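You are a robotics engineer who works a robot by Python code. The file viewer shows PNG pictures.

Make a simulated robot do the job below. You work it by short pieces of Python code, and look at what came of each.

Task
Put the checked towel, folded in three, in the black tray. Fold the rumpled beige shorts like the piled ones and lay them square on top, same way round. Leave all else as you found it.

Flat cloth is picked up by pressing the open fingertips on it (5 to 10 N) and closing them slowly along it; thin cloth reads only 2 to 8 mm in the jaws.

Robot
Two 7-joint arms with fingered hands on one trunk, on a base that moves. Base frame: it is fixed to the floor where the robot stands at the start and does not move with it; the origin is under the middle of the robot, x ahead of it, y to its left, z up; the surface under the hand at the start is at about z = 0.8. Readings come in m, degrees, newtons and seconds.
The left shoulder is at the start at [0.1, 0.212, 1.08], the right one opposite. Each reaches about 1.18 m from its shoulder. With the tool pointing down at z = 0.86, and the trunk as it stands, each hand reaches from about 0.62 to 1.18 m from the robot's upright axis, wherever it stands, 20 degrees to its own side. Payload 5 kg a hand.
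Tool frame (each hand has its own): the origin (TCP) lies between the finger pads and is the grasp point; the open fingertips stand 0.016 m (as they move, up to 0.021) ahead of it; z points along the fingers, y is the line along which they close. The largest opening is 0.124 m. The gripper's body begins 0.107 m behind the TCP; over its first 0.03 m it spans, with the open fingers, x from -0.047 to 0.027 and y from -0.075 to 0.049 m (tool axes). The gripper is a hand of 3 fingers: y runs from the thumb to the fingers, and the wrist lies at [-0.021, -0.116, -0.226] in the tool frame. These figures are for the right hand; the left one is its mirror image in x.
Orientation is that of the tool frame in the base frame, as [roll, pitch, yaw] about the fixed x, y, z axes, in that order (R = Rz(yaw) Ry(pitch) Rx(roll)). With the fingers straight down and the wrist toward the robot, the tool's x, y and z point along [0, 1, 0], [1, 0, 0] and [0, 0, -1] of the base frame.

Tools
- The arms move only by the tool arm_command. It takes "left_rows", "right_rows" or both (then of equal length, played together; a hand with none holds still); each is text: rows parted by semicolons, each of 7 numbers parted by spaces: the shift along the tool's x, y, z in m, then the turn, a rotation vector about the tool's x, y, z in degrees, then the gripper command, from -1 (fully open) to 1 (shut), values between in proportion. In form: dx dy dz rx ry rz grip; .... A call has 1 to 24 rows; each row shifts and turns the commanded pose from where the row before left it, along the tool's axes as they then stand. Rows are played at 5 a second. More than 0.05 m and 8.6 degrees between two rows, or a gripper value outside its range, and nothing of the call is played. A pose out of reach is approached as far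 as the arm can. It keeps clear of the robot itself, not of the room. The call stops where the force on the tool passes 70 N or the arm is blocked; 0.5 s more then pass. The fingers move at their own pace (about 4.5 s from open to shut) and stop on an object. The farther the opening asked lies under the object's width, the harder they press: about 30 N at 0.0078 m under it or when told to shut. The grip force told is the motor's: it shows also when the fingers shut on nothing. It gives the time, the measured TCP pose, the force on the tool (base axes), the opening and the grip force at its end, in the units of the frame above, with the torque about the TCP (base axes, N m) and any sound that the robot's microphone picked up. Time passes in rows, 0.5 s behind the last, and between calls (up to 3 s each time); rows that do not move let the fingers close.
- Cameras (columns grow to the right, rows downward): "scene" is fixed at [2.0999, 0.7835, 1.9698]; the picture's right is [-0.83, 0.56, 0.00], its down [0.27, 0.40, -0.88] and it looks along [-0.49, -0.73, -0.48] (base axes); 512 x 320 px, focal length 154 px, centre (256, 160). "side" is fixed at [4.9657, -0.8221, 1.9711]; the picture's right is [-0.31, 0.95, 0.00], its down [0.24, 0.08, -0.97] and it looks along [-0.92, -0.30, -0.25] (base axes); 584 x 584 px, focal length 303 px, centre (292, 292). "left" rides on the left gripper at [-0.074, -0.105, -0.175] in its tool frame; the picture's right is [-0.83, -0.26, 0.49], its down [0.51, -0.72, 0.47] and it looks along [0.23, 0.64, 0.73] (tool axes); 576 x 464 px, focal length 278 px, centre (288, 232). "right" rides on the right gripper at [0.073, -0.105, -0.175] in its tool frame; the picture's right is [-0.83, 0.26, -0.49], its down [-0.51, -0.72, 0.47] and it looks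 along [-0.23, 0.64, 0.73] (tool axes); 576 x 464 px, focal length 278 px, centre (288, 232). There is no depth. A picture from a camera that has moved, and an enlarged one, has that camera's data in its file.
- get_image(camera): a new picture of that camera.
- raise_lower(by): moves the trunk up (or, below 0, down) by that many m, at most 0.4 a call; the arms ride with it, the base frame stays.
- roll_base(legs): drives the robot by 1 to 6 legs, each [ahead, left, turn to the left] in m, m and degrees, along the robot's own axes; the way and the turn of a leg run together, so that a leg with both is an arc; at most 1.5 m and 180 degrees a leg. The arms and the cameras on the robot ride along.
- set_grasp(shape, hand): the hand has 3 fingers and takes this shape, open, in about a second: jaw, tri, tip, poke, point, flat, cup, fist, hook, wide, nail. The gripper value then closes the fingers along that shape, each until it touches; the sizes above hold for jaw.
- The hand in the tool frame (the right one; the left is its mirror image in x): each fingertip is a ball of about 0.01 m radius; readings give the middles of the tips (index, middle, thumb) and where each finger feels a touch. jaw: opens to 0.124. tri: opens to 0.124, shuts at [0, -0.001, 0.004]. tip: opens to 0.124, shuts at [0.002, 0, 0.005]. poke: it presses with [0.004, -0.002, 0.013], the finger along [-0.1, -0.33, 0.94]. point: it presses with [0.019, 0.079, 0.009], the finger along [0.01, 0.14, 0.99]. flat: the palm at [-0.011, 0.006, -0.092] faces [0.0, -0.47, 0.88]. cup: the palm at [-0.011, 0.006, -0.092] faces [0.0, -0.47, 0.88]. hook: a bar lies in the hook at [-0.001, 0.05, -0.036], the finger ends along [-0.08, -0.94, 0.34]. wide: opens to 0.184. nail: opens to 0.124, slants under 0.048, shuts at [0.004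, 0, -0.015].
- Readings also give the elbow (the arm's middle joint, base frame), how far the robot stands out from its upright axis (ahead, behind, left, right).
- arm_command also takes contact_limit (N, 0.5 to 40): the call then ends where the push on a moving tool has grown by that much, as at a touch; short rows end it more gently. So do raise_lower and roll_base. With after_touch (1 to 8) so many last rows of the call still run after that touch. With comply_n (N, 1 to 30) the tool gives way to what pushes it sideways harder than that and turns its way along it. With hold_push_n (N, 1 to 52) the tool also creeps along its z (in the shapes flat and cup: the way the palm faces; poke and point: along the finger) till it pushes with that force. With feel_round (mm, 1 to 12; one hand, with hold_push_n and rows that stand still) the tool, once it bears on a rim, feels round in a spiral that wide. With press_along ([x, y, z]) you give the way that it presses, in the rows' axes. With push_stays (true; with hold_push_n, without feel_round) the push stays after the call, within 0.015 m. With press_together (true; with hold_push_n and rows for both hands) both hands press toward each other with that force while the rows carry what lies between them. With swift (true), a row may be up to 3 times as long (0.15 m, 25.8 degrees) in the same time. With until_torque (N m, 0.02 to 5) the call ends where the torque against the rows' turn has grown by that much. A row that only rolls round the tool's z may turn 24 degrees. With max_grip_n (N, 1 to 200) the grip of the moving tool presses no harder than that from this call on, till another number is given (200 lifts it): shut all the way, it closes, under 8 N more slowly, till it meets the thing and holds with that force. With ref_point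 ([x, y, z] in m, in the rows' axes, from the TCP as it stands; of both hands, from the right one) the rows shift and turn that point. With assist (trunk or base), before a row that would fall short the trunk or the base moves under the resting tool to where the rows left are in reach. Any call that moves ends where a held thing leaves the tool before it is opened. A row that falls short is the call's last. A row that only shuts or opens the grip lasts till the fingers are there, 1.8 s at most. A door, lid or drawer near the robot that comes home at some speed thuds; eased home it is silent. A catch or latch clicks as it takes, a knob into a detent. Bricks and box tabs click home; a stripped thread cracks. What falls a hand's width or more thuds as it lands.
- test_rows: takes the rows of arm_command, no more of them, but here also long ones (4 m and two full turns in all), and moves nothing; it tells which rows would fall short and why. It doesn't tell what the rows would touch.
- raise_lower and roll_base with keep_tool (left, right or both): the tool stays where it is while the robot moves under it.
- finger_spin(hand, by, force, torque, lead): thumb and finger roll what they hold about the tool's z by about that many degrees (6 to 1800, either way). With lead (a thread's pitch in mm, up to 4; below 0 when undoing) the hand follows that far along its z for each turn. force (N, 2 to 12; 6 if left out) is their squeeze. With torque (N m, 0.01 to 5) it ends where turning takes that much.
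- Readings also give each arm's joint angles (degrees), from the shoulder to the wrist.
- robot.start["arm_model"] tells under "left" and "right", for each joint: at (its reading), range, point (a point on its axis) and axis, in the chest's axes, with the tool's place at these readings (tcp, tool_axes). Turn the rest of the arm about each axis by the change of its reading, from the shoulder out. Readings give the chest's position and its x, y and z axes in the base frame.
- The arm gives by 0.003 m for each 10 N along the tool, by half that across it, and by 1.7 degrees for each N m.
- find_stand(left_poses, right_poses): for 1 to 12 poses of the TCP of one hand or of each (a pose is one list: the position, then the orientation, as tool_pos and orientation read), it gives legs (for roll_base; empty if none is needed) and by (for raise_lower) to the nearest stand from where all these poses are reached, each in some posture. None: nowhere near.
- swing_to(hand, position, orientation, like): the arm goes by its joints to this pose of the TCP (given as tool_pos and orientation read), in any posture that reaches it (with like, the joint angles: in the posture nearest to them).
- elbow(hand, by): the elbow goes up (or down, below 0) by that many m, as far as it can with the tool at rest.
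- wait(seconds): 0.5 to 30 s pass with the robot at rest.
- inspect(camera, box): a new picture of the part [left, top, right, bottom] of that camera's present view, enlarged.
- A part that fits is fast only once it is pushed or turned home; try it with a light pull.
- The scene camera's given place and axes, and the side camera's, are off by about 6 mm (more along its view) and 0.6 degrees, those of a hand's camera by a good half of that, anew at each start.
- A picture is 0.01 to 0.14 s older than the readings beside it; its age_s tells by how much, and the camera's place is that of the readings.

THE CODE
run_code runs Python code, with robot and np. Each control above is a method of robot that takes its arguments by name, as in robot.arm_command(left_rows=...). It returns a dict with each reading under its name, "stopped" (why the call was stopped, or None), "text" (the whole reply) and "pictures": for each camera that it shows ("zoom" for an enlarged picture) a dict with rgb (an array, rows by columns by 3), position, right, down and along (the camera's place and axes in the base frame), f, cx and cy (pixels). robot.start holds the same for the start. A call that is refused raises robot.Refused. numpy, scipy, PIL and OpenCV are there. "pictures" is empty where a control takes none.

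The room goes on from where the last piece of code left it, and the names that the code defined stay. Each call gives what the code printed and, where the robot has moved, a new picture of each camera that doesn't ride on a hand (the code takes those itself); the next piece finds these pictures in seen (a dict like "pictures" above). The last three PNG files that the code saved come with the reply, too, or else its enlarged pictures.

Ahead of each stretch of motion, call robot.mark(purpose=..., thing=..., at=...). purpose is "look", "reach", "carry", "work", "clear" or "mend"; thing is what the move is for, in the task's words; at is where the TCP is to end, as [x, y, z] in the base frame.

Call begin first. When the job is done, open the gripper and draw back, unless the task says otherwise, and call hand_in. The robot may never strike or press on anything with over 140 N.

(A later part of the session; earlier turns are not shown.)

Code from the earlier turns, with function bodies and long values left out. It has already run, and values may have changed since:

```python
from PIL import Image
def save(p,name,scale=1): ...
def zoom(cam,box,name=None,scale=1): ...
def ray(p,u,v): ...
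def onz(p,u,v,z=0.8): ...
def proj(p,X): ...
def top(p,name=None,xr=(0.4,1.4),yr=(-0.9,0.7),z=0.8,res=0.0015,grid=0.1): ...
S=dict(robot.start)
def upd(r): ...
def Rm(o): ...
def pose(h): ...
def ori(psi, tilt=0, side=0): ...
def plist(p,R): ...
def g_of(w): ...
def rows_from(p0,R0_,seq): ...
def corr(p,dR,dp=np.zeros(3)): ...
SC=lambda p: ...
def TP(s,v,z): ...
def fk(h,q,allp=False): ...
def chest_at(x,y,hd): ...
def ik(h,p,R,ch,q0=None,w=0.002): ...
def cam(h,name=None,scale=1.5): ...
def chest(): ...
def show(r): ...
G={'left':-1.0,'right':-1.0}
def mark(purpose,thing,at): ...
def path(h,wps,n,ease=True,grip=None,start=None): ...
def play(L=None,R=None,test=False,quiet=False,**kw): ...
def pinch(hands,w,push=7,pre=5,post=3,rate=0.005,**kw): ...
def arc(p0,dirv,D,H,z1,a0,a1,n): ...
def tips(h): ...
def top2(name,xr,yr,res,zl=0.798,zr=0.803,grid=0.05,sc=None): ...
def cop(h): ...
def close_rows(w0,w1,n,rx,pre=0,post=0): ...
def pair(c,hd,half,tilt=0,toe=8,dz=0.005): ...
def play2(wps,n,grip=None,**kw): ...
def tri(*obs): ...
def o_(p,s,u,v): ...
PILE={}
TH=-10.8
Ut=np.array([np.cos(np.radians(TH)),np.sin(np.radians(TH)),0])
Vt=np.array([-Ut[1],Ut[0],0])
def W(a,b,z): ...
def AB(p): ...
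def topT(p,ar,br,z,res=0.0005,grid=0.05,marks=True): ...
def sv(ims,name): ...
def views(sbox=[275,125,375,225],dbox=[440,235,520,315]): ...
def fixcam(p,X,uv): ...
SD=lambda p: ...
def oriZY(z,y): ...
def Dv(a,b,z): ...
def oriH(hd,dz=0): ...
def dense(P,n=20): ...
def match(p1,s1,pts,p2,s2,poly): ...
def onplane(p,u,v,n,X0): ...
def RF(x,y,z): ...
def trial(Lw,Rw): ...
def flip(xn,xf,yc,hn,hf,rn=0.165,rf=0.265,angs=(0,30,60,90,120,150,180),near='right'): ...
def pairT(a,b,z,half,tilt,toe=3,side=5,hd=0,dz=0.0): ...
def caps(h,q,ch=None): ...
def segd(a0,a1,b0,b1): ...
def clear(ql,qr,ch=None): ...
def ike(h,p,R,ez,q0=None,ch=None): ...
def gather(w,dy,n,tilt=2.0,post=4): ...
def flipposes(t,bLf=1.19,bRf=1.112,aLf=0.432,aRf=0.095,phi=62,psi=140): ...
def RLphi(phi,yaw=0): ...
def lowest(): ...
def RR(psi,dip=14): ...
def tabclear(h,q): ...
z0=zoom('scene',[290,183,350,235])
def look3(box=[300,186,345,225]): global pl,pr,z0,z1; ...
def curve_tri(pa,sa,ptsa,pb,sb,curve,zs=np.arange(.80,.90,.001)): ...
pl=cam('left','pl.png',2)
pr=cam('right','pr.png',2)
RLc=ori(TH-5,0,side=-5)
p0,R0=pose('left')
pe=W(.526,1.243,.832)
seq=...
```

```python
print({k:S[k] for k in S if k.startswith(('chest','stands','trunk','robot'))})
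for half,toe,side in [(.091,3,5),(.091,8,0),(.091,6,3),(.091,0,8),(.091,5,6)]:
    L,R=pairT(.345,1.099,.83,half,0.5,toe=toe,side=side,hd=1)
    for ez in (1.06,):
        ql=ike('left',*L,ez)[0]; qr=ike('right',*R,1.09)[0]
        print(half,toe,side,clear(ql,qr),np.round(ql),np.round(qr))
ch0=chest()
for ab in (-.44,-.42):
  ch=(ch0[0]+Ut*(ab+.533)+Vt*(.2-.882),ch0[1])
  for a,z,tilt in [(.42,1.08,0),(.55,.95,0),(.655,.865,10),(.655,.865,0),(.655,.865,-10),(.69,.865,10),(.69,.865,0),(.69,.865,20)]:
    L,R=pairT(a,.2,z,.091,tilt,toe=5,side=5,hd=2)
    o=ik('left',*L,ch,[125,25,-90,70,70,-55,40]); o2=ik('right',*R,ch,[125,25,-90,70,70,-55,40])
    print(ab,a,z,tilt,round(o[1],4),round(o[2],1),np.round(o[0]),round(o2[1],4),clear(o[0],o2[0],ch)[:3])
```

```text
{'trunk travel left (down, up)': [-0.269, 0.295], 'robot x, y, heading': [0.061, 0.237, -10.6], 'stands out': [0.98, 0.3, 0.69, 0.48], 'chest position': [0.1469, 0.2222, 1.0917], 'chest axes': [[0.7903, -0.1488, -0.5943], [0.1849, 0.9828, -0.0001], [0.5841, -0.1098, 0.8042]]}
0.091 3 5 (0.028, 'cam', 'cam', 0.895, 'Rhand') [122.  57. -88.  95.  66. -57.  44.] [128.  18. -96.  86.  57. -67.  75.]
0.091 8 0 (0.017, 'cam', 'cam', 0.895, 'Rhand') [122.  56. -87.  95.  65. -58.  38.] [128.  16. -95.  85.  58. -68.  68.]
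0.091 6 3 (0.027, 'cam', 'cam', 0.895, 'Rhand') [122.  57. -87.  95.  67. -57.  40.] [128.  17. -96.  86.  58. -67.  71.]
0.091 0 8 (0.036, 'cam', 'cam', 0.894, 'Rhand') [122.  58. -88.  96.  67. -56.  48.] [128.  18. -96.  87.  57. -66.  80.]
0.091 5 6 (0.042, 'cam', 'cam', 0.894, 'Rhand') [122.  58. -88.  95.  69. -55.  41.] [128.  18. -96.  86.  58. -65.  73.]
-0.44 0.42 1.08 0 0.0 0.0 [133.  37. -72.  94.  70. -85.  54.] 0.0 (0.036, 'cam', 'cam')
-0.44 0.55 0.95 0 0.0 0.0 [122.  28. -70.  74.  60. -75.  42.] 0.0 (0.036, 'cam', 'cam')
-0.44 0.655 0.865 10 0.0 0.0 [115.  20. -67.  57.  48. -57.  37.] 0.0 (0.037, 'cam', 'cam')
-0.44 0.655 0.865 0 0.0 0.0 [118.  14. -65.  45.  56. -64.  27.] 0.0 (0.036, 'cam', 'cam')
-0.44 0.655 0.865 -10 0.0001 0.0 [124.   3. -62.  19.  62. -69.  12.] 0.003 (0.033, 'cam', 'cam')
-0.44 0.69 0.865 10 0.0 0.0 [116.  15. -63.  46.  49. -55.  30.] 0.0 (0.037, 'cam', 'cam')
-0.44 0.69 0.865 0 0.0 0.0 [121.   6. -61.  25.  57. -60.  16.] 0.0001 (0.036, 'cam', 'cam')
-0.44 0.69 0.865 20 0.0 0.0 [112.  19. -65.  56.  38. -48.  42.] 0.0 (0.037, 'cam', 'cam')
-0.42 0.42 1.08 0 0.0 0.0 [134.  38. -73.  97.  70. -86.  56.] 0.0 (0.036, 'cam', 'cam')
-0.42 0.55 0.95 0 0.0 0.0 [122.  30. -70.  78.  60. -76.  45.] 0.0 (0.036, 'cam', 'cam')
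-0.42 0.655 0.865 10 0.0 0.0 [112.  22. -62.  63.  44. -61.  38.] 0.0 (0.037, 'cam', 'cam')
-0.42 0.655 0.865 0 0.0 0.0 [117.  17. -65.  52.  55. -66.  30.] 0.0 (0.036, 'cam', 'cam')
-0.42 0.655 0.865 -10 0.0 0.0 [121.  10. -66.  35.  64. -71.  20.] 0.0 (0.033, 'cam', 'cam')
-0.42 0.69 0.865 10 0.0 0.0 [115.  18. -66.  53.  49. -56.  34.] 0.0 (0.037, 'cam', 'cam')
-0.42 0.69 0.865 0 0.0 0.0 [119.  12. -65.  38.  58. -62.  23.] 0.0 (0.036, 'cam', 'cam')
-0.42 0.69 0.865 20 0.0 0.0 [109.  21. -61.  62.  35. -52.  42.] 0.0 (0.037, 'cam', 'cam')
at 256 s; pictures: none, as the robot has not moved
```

```python
wP=0.095
L1,R1=pairT(.345,1.099,.875,.097,0.5,toe=3,side=7,hd=1)
L2,R2=pairT(.345,1.099,.835,.091,0.5,toe=3,side=5,hd=1,dz=.005)
Ls=path('left',[L1,L2],9,grip=g_of(wP)); Rs=path('right',[R1,R2],9,grip=g_of(wP))
mark('reach','beige shorts',L2[0])
r=play(Ls,Rs,quiet=True)
rows=';'.join(['0 0 0 0 0 0 %.3f'%g_of(wP)]*6)
r=upd(robot.arm_command(left_rows=rows,right_rows=rows,hold_push_n=8)); show(r)
print(cop('left'),cop('right'))
for h in('left','right'): print(np.round([AB(p) for p in tips(h)],3))
pl=cam('left'); pr=cam('right')
Image.fromarray(np.hstack([pl['rgb'],pr['rgb']]).astype(np.uint8)).resize((1728,696),Image.LANCZOS).save('h.png')
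```

```text
t 260.8 stopped: None
left [0.98  0.374 0.818] [179.2, 5.2, 77.1] F [-0.2, 1.3, 6.3] open 0.0962 gf 0.2 q [120.2, 57.1, -86.7, 95.2, 65.2, -55.9, 44.4] el [0.5561, 0.7487, 1.0522]
right [0.949 0.198 0.823] [179.0, -4.8, 83.4] F [0.6, -1.7, 7.0] open 0.0949 gf 0.1 q [127.9, 17.2, -96.8, 85.9, 56.7, -66.0, 75.8] el [0.5631, -0.1809, 1.0901]
  | left_mean force: [0.13, 0.45, 2.19]
  | right_mean force: [0.46, -0.52, 2.22]
  | left joints allow a turn about the tool's z of: [180.0, -150.0]
  | right joints allow a turn about the tool's z of: [120.0, -140.0]
[ 0.012  0.03  -0.001] [-0.007 -0.014 -0.001]
[[0.401 1.178 0.814]
 [0.402 1.202 0.813]
 [0.286 1.191 0.813]]
[[0.404 1.022 0.82 ]
 [0.405 0.998 0.817]
 [0.288 1.006 0.818]]
at 261 s; pictures: scene, side, h.png
```

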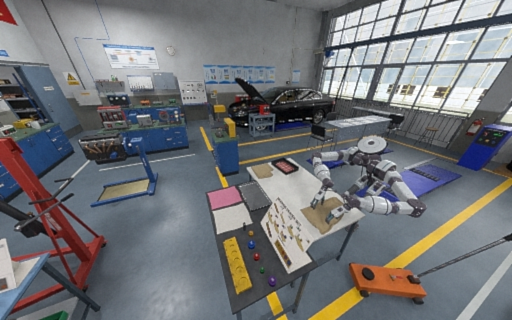

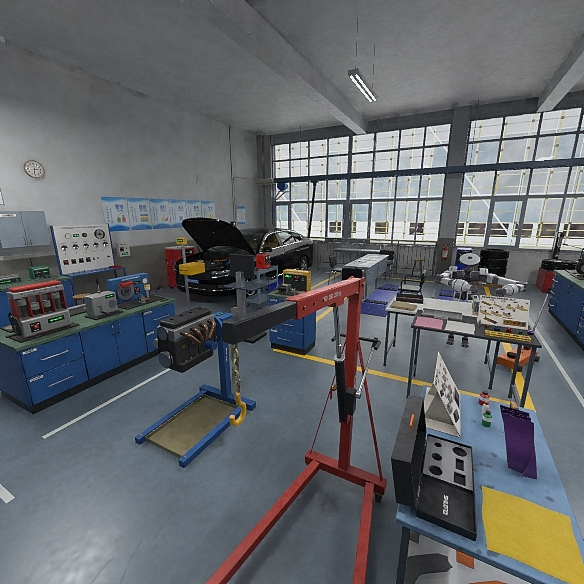

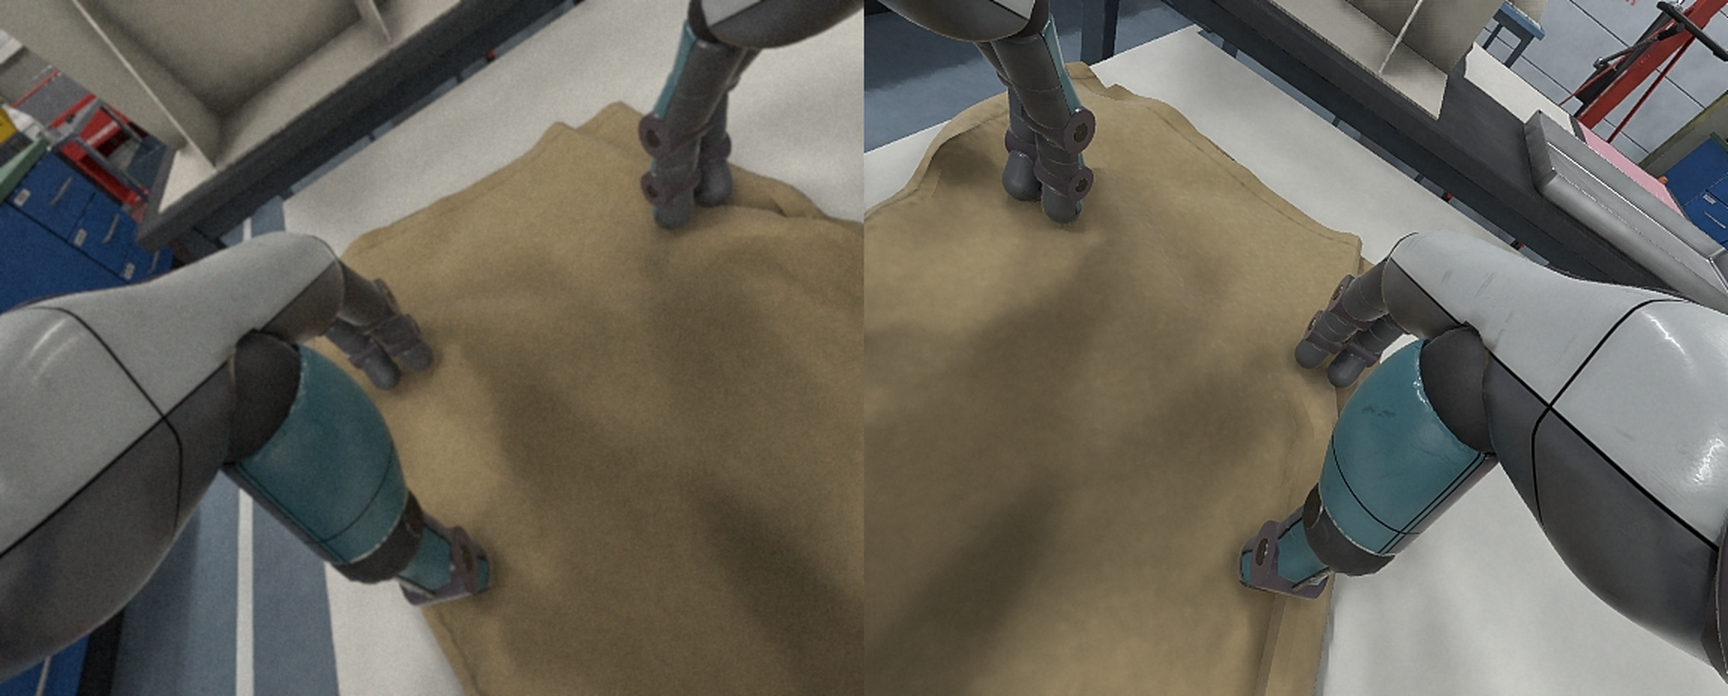

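```python
gl='0 0 0 -0.4 0 0 %.3f;'%g_of(wP)+gather(wP,0,19,tilt=2.0,post=4)
gr='0 0 0 0.15 0 0 %.3f;'%g_of(wP)+gather(wP,0,19,tilt=2.0,post=4)
mark('work','beige shorts',(pose('left')[0]+pose('right')[0])/2)
r=upd(robot.arm_command(left_rows=gl,right_rows=gr,hold_push_n=8)); G['left']=G['right']=1.0; show(r)
print(cop('left'),cop('right'))
look3([300,190,345,229])
```

```text
t 271.9 stopped: None
left [0.979 0.374 0.816] [176.8, 5.1, 76.8] F [1.2, 0.0, 7.0] open 0.0143 gf 29.7 q [119.1, 58.0, -86.1, 96.8, 62.1, -54.2, 46.3] el [0.5512, 0.7549, 1.047]
right [0.949 0.198 0.822] [177.1, -5.0, 83.3] F [0.3, 0.9, 9.0] open 0.0126 gf 30.3 q [127.4, 17.6, -96.7, 87.2, 53.8, -66.0, 77.7] el [0.562, -0.184, 1.0849]
  | left_mean force: [0.51, 0.23, 8.58]
  | right_mean force: [0.76, 0.64, 9.0]
  | left joints allow a turn about the tool's z of: [180.0, -150.0]
  | right joints allow a turn about the tool's z of: [130.0, -140.0]
[0.007 0.019 0.   ] [0.005 0.003 0.001]
at 272 s; pictures: scene, side, z1.png, t.png, h.png
```

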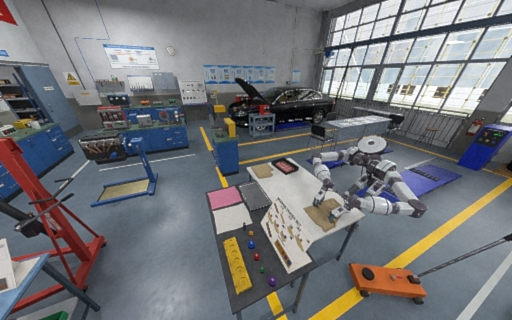

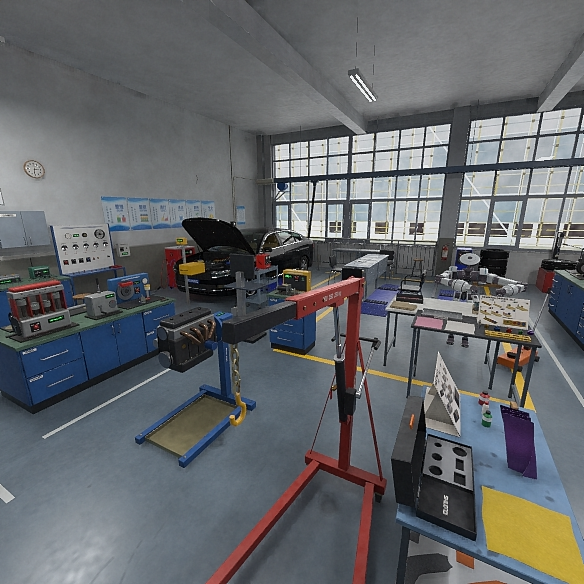

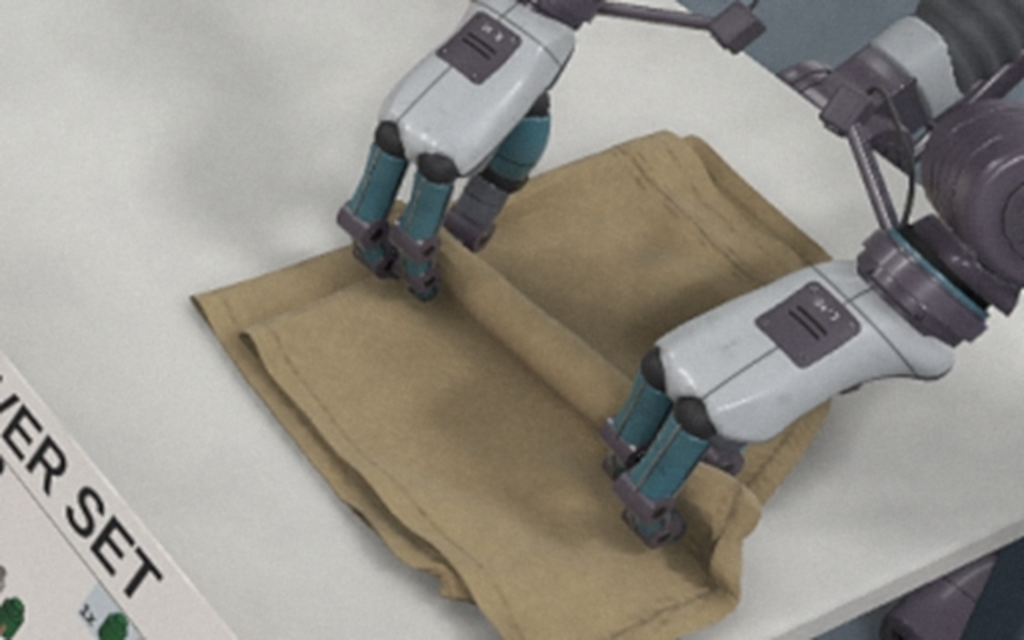

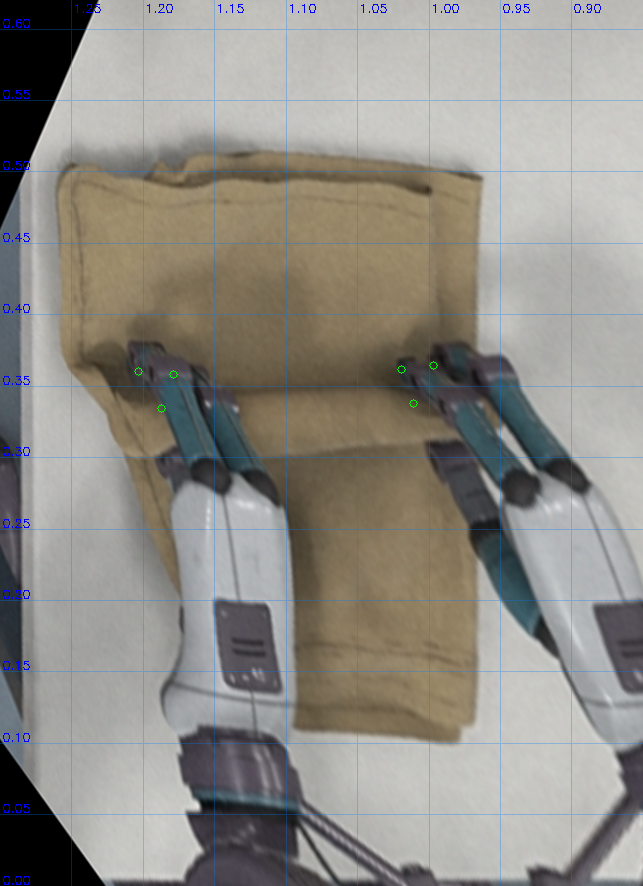

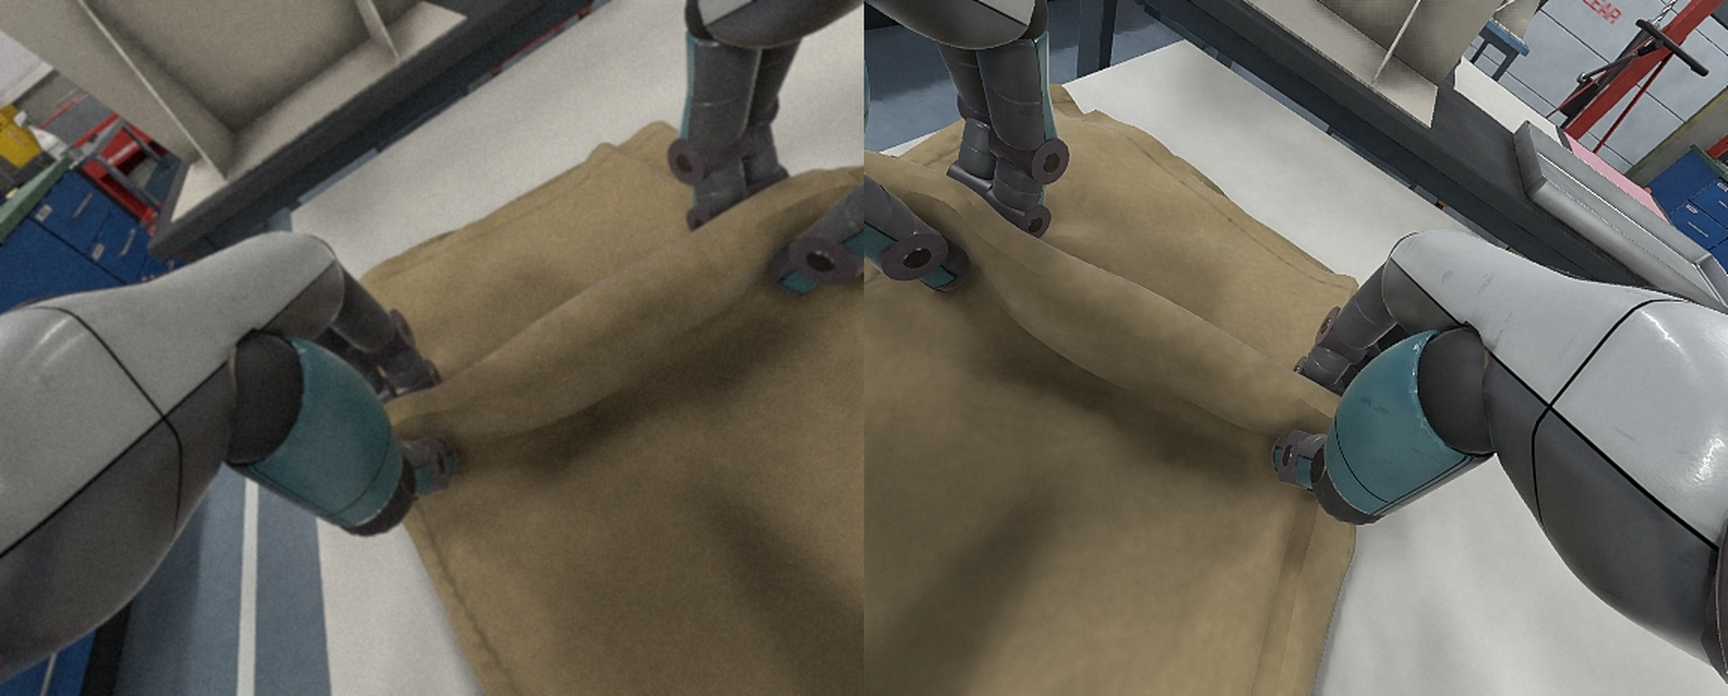

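```python
pL,RL=pose('left'); pR,RR_=pose('right')
dz=[.005,.011,.018,.027,.038,.05,.064,.079,.095,.11,.122]
Ls=[(pL+[0,0,d],RL,1) for d in dz]; Rs=[(pR+[0,0,d],RR_,1) for d in dz]
mark('carry','beige shorts',(Ls[-1][0]+Rs[-1][0])/2)
r=play(Ls,Rs)
z1=zoom('scene',[296,180,350,225],'z1.png',2)
z2=zoom('side',[455,280,500,330],'z2.png',1.5)
pl=cam('left'); pr=cam('right')
Image.fromarray(np.hstack([pl['rgb'],pr['rgb']]).astype(np.uint8)).resize((1728,696),Image.LANCZOS).save('h.png')
```

```text
t 274.6 stopped: None
left [0.981 0.373 0.932] [177.1, 5.2, 76.9] F [-0.4, -0.1, -0.7] open 0.0092 gf 29.7 q [126.8, 57.5, -82.4, 96.2, 69.7, -63.4, 42.1] el [0.555, 0.7509, 1.088]
right [0.95  0.198 0.938] [177.4, -4.8, 83.2] F [0.2, 0.6, -1.5] open 0.0122 gf 29.9 q [134.5, 17.6, -92.3, 86.6, 62.2, -71.4, 72.6] el [0.558, -0.183, 1.1451]
  | left joints allow a turn about the tool's z of: [180.0, -160.0]
  | right joints allow a turn about the tool's z of: [120.0, -140.0]
at 275 s; pictures: scene, side, z1.png, z2.png, h.png
```

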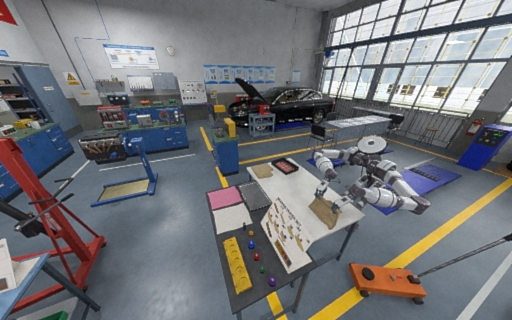

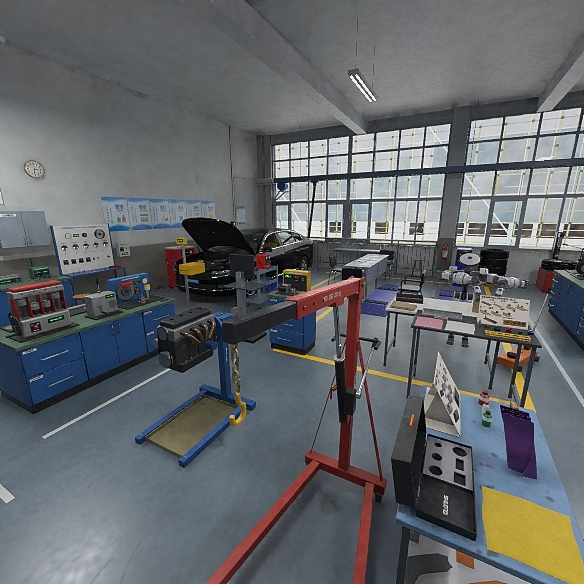

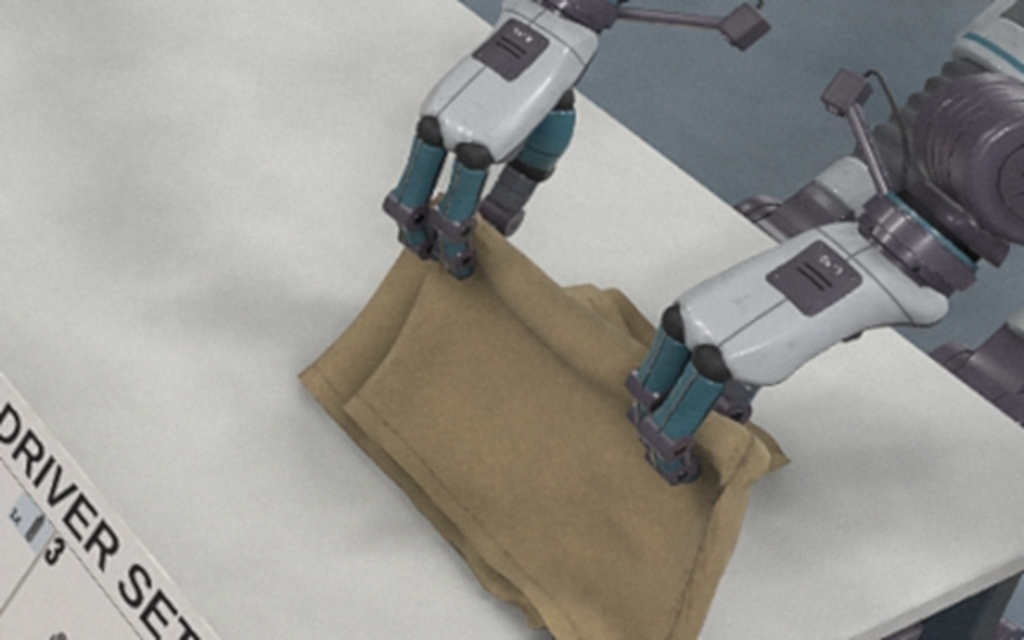

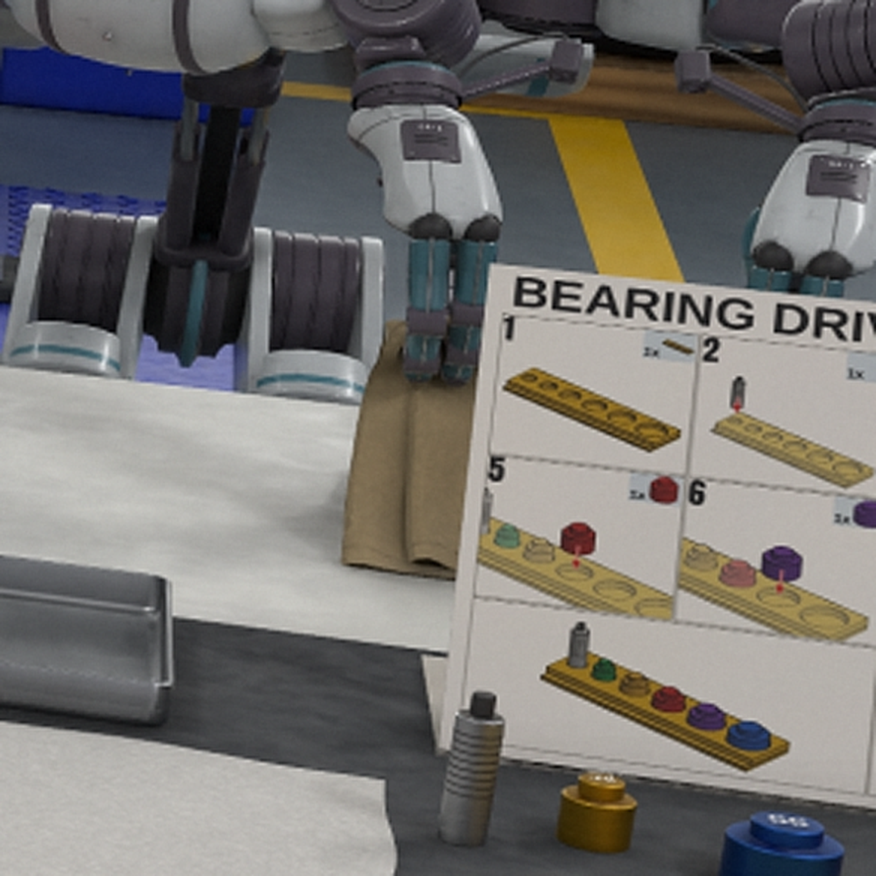

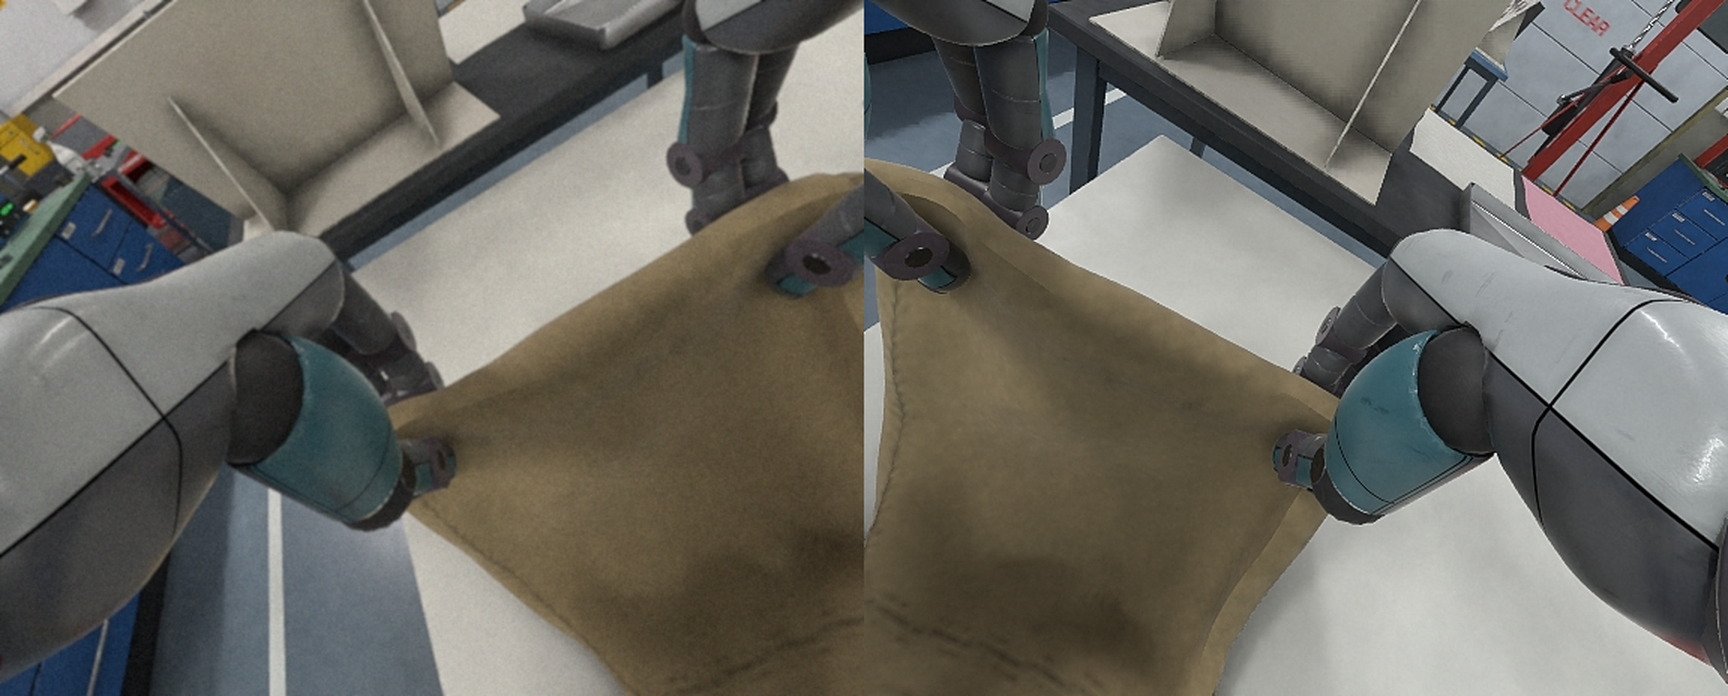

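```python
z1=zoom('scene',[320,203,346,232],'z1.png',2)
print(S['left_opening'],S['right_opening'])
print([l for l in r['text'].split('\n') if 'finger' in l])
```

```text
0.0092 0.0122
['left_fingertips: [[-0.009, 0.0144, 0.0043], [0.0155, 0.0154, 0.0038], [-0.0009, -0.0096, 0.0017]]', 'right_fingertips: [[0.0076, 0.0152, 0.0039], [-0.015, 0.0152, 0.0034], [0.001, -0.0089, 0.0008]]']
at 275 s; pictures: z1.png
```

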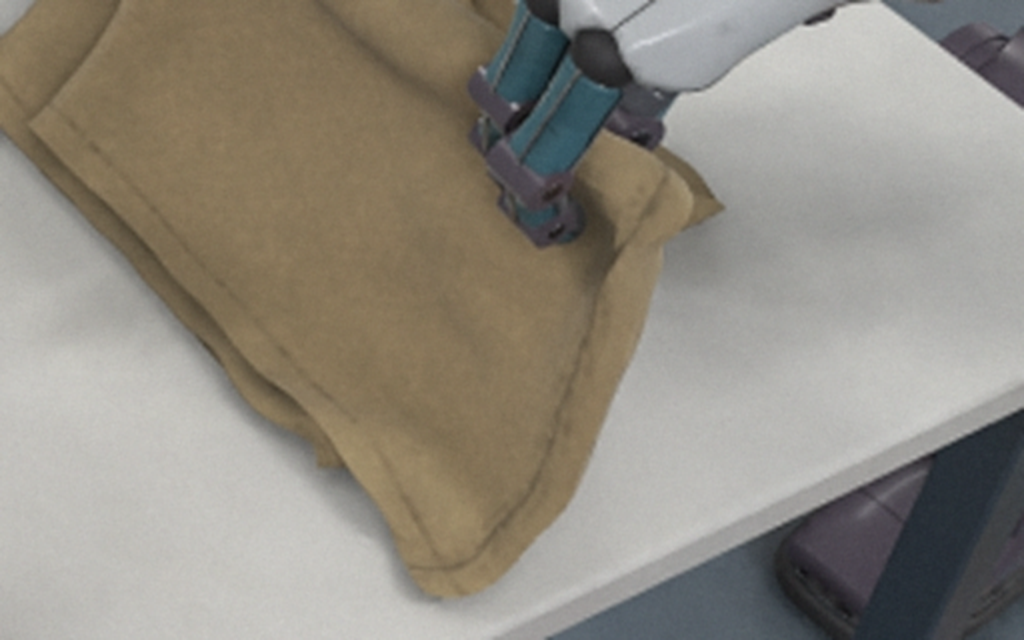

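```python
pL,RL=pose('left'); pR,RR_=pose('right')
def both(dl,n,**kw):
    """dl: list of (da,db,dz) offsets from the present poses"""
    pL,RL=pose('left'); pR,RR2=pose('right')
    D=[Ut*d[0]+Vt*d[1]+np.array([0,0,d[2]]) for d in dl]
    return path('left',[(pL+d,RL) for d in D],n,grip=1,**kw),path('right',[(pR+d,RR2) for d in D],n,grip=1,**kw)
Ls,Rs=both([(-.003,-.005,.08),(-.005,-.04,.15),(-.005,-.12,.18),(-.005,-.215,.185)],22)
t=play(Ls,Rs,test=True)
if 'short' not in t:
    mark('carry','beige shorts',(Ls[-1][0]+Rs[-1][0])/2)
    r=play(Ls,Rs)
    print(S['stands out'],S['robot x, y, heading'])
    z1=zoom('scene',[285,160,345,210],'z1.png',2)
    z2=zoom('side',[445,275,500,330],'z2.png',1.5)
    pl=cam('left'); pr=cam('right')
    Image.fromarray(np.hstack([pl['rgb'],pr['rgb']]).astype(np.uint8)).resize((1728,696),Image.LANCZOS).save('h.png')
```

```text
every row is in reach
t 280.6 stopped: None
left [0.936 0.163 1.117] [177.1, 5.2, 77.0] F [-0.2, -0.1, -1.1] open 0.0085 gf 30.1 q [140.5, 36.4, -79.5, 91.0, 72.6, -80.8, 54.7] el [0.6341, 0.6051, 1.1869]
right [ 0.905 -0.013  1.122] [177.4, -4.8, 83.2] F [0.4, 0.3, -1.4] open 0.0119 gf 29.7 q [143.9, 36.7, -83.9, 89.9, 76.1, -77.9, 52.8] el [0.4551, -0.3131, 1.2071]
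  | left joints allow a turn about the tool's z of: [130.0, -130.0]
  | right joints allow a turn about the tool's z of: [120.0, -130.0]
[0.94, 0.3, 0.56, 0.55] [0.0611, 0.237, -10.6]
at 282 s; pictures: scene, side, z1.png, z2.png, h.png
```

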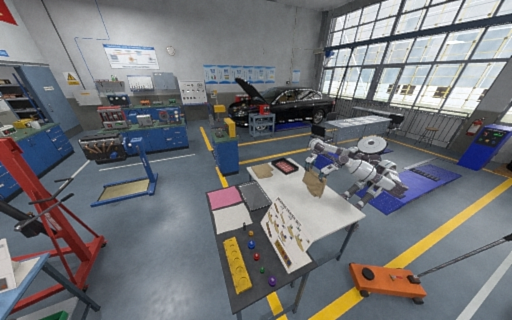

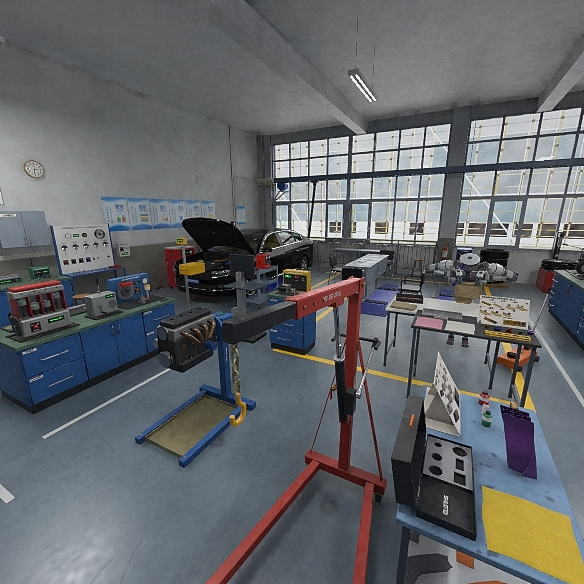

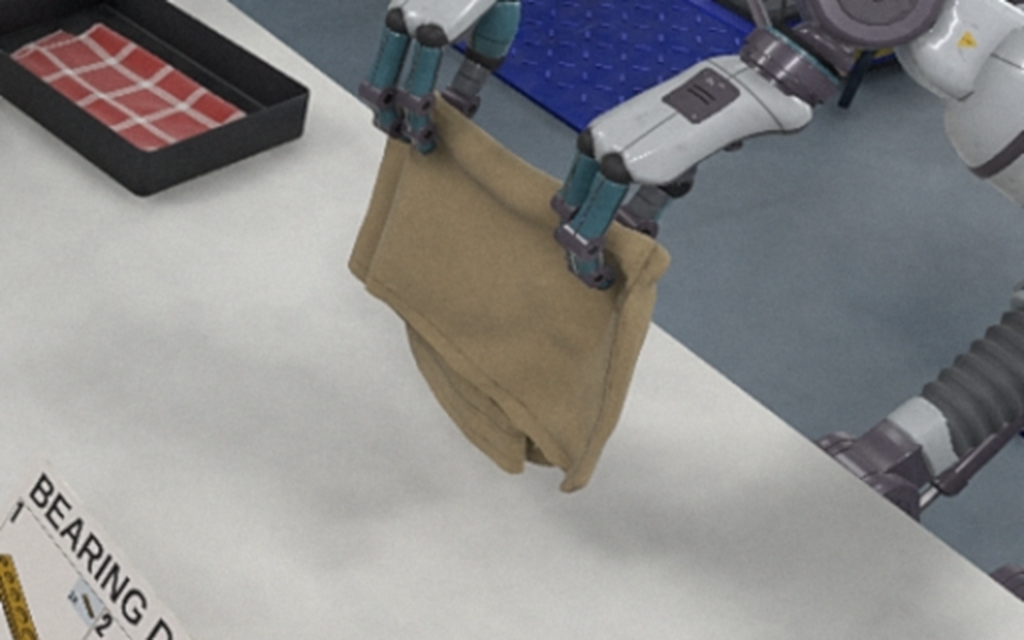

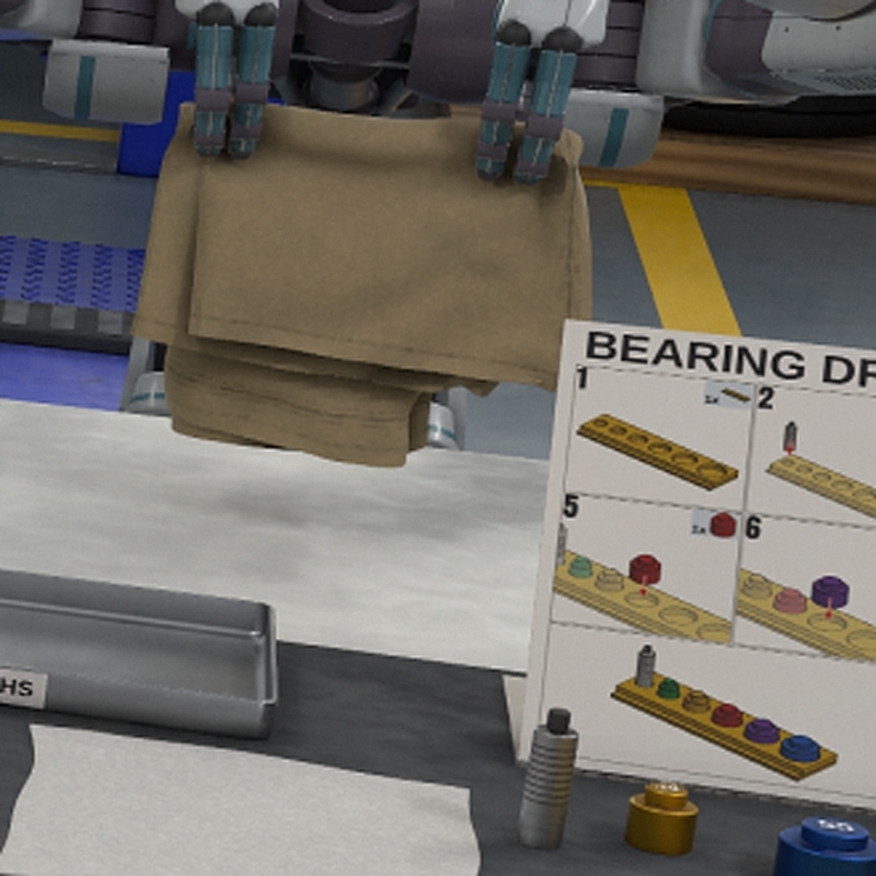

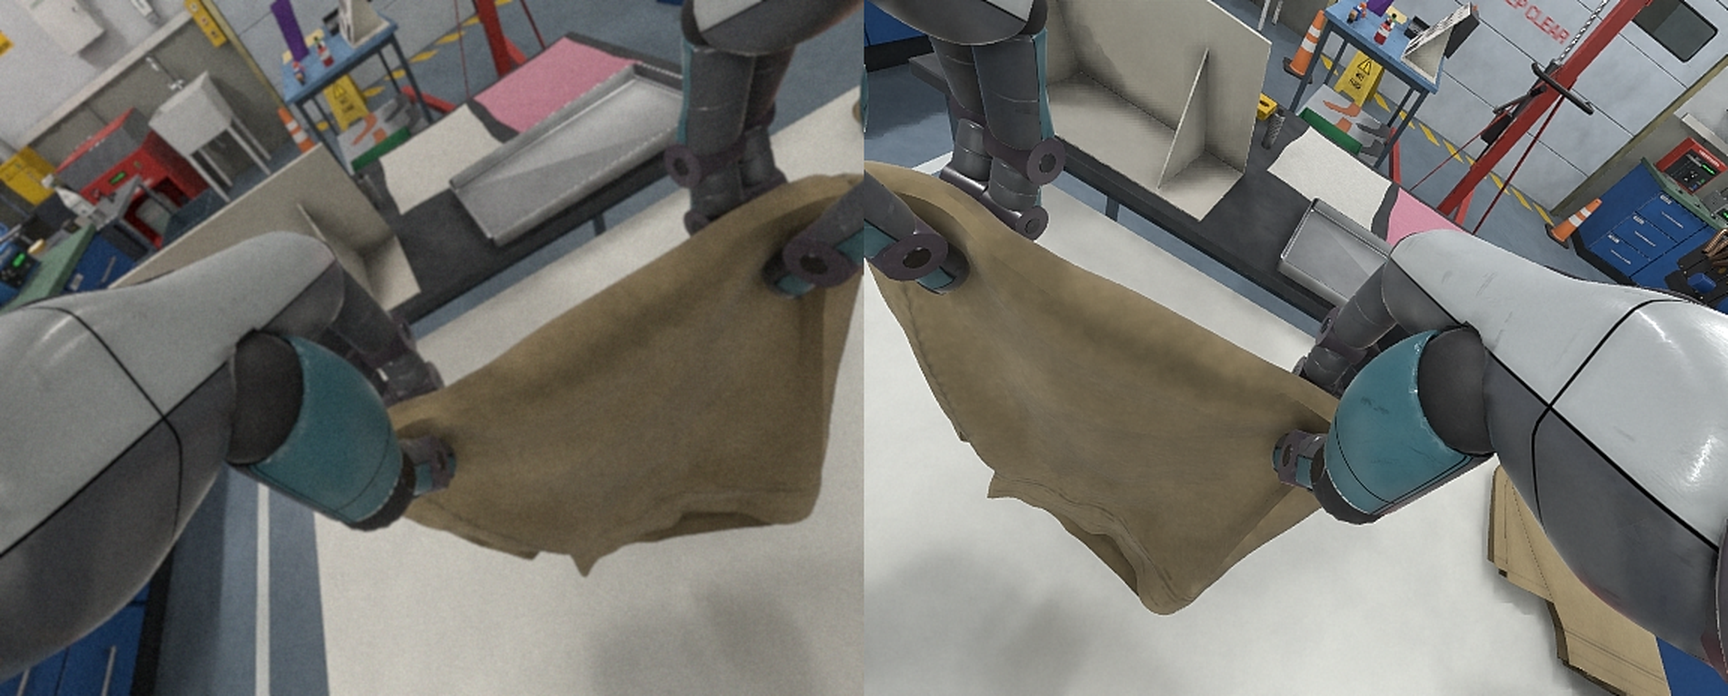

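```python
zc=SC(z1); zd=SD(z2)
c=(AB(pose('left')[0])+AB(pose('right')[0]))/2; print(c,AB(pose('left')[0]),AB(pose('right')[0]))
for n,ob in [('waistR',[o_(pl,1.5,805,520),o_(pr,1.5,301,612)]),('waistR side',[o_(pr,1.5,290,608),o_(zd,1.5,173,428)]),('waistL up',[o_(pl,1.5,585,575),o_(pr,1.5,124,497)]),('waistL low',[o_(zd,1.5,403,466),o_(zc,2,520,472)]),
  ('low inner',[o_(zd,1.5,133,333),o_(zc,2,350,267)]),('up inner',[o_(zd,1.5,190,333),o_(zc,2,365,288)]),('up outer',[o_(zc,2,565,490),o_(pl,1.5,533,559),o_(pr,1.5,100,440)]),('loop left',[o_(zd,1.5,580,135),o_(zc,2,662,250)]),('loop right',[o_(zd,1.5,183,104),o_(zc,2,436,96)])]:
    X,e=tri(*ob); print(n,np.round(AB(X)-c,3),round(e,4))
print(PILE)
```

```text
[0.342 0.884 1.119] [0.341 0.973 1.117] [0.344 0.794 1.122]
waistR [-0.06  -0.101 -0.25 ] 0.0053
waistR side [-0.056 -0.095 -0.25 ] 0.0031
waistL up [-0.044  0.066 -0.222] 0.0013
waistL low [-0.011  0.058 -0.245] 0.0011
low inner [ 0.022 -0.134 -0.159] 0.0018
up inner [ 0.038 -0.096 -0.15 ] 0.0017
up outer [-0.015  0.105 -0.225] 0.0067
loop left [-0.003  0.136  0.027] 0.0025
loop right [-0.023 -0.12   0.012] 0.0047
{'waistL': array([ 0.887, -0.566,  0.826]), 'farL': array([ 1.159, -0.525,  0.83 ]), 'farR': array([ 1.117, -0.789,  0.837]), 'waistR': array([ 0.851, -0.753,  0.828]), 'legB': array([ 0.986, -0.464,  0.82 ]), 'legA': array([ 0.969, -0.48 ,  0.823])}
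at 282 s; pictures: none, as the robot has not moved
```

```python
zs=zoom('scene',[280,130,440,230],'z1.png',2)
sv([topT(SC(zs),(-1.2,0.3),(-0.5,1.3),0.0,res=0.002,grid=0.2,marks=False)],'t.png')
zd_=zoom('side',[370,260,500,370],'z2.png',1.5)
```

```text
at 282 s; pictures: z1.png, t.png, z2.png
```

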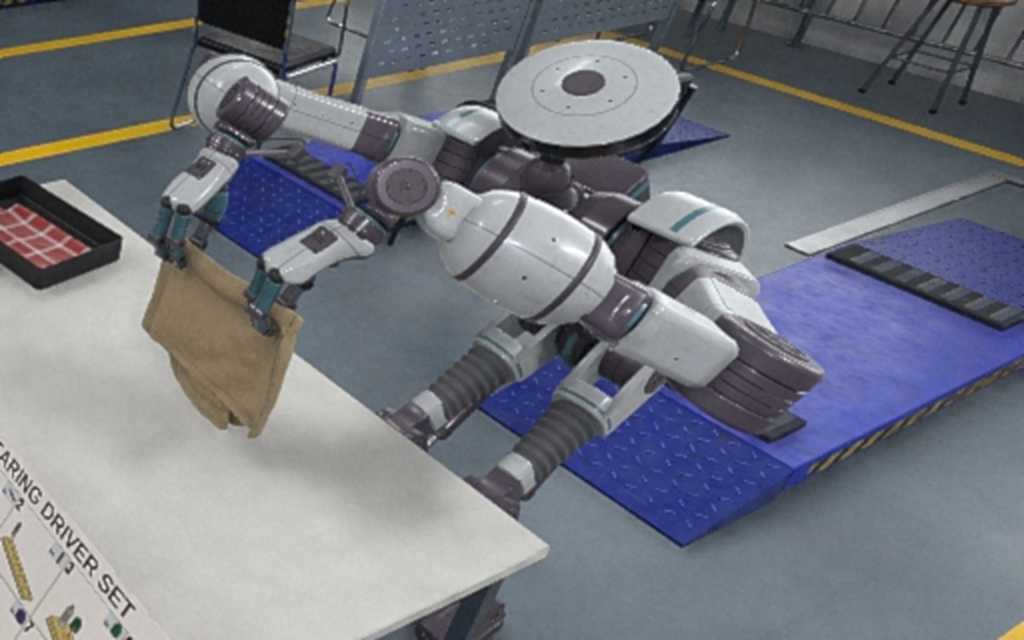

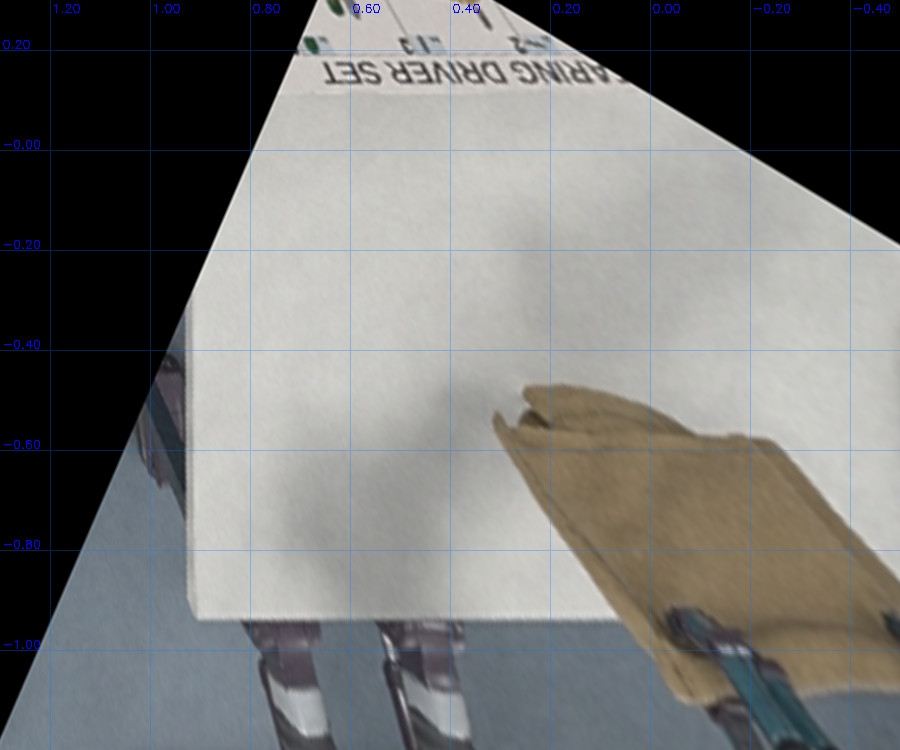

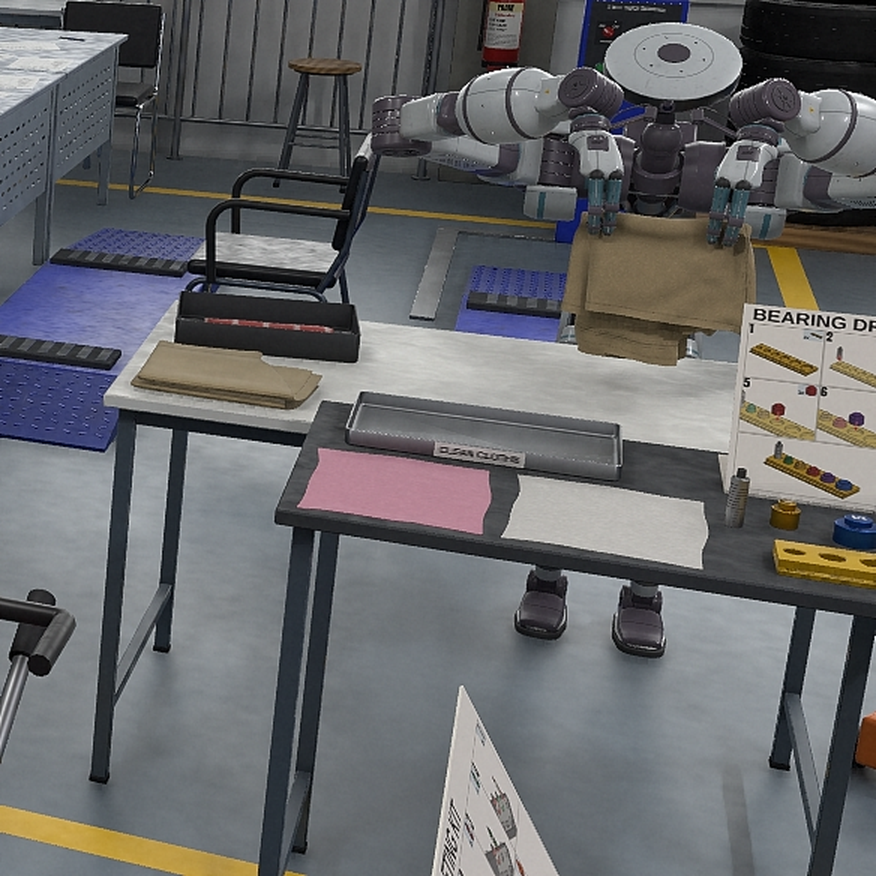

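```python
zd=SD(zd_); zc=SC(zs)
for n,(u,v),z in [('seat front',(195,265),.45),('seat back',(335,270),.45),('seat front',(195,265),.5),('back top',(372,150),.85),('back top',(372,150),.8),('ramp',(115,448),0.0)]:
    X=onz(zd,u/1.5,v/1.5,z); print(n,z,np.round(AB(X),2),np.round(proj(zc,X[None])*2))
print('ramp corner',np.round(AB(onz(zc,683/2,545/2,0)),2),np.round(AB(onz(zc,480/2,405/2,0)),2))
```

```text
seat front 0.45 [-1.75 -0.24  0.45] [[433. 144.]]
seat back 0.45 [-1.89  0.14  0.45] [[564. 184.]]
seat front 0.5 [-1.55 -0.2   0.5 ] [[403. 146.]]
back top 0.85 [-1.71  0.22  0.85] [[599.  87.]]
back top 0.8 [-1.99  0.19  0.8 ] [[644.  85.]]
ramp 0.0 [-1.28 -0.33  0.  ] [[282. 267.]]
ramp corner [-1.25  1.04  0.  ] [-1.26  0.47  0.  ]
at 282 s; pictures: none, as the robot has not moved
```

```python
x,y,hd=S['robot x, y, heading']
tgt=W(-.44,.195,0); d=tgt[:2]-np.array([x,y]); h=np.radians(hd+0.5)
leg=[float(d@[np.cos(h),np.sin(h)]),float(d@[-np.sin(h),np.cos(h)]),1.0]; print(leg)
mark('carry','beige shorts',W(.435,.21,1.12))
r=upd(robot.roll_base(legs=[leg])); show(r)
print(S['robot x, y, heading'],AB([*S['robot x, y, heading'][:2],0]),AB(pose('left')[0]),AB(pose('right')[0]))
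z1=zoom('scene',[245,140,300,185],'z1.png',2)
z2=zoom('side',[380,275,448,345],'z2.png',1.5)
pl=cam('left'); pr=cam('right')
Image.fromarray(np.hstack([pl['rgb'],pr['rgb']]).astype(np.uint8)).resize((1728,696),Image.LANCZOS).save('h.png')
```

```text
[0.08417309802998474, -0.6879053931356868, 1.0]
t 288.2 stopped: None
left [ 0.901 -0.511  1.117] [177.1, 5.1, 78.1] F [-0.3, -0.4, -1.1] open 0.0085 gf 30.1 q [140.6, 36.3, -79.5, 90.9, 72.6, -80.8, 54.7] el [0.5911, -0.073, 1.187]
right [ 0.874 -0.687  1.122] [177.4, -4.8, 84.3] F [0.4, -0.1, -1.5] open 0.0119 gf 30.3 q [143.9, 36.7, -83.8, 89.9, 76.1, -78.0, 52.7] el [0.4289, -0.9949, 1.2071]
[0.0302, -0.4492, -9.7] [-0.434  0.202  0.   ] [0.433 0.305 1.117] [0.439 0.126 1.122]
at 289 s; pictures: scene, side, z1.png, z2.png, h.png
```

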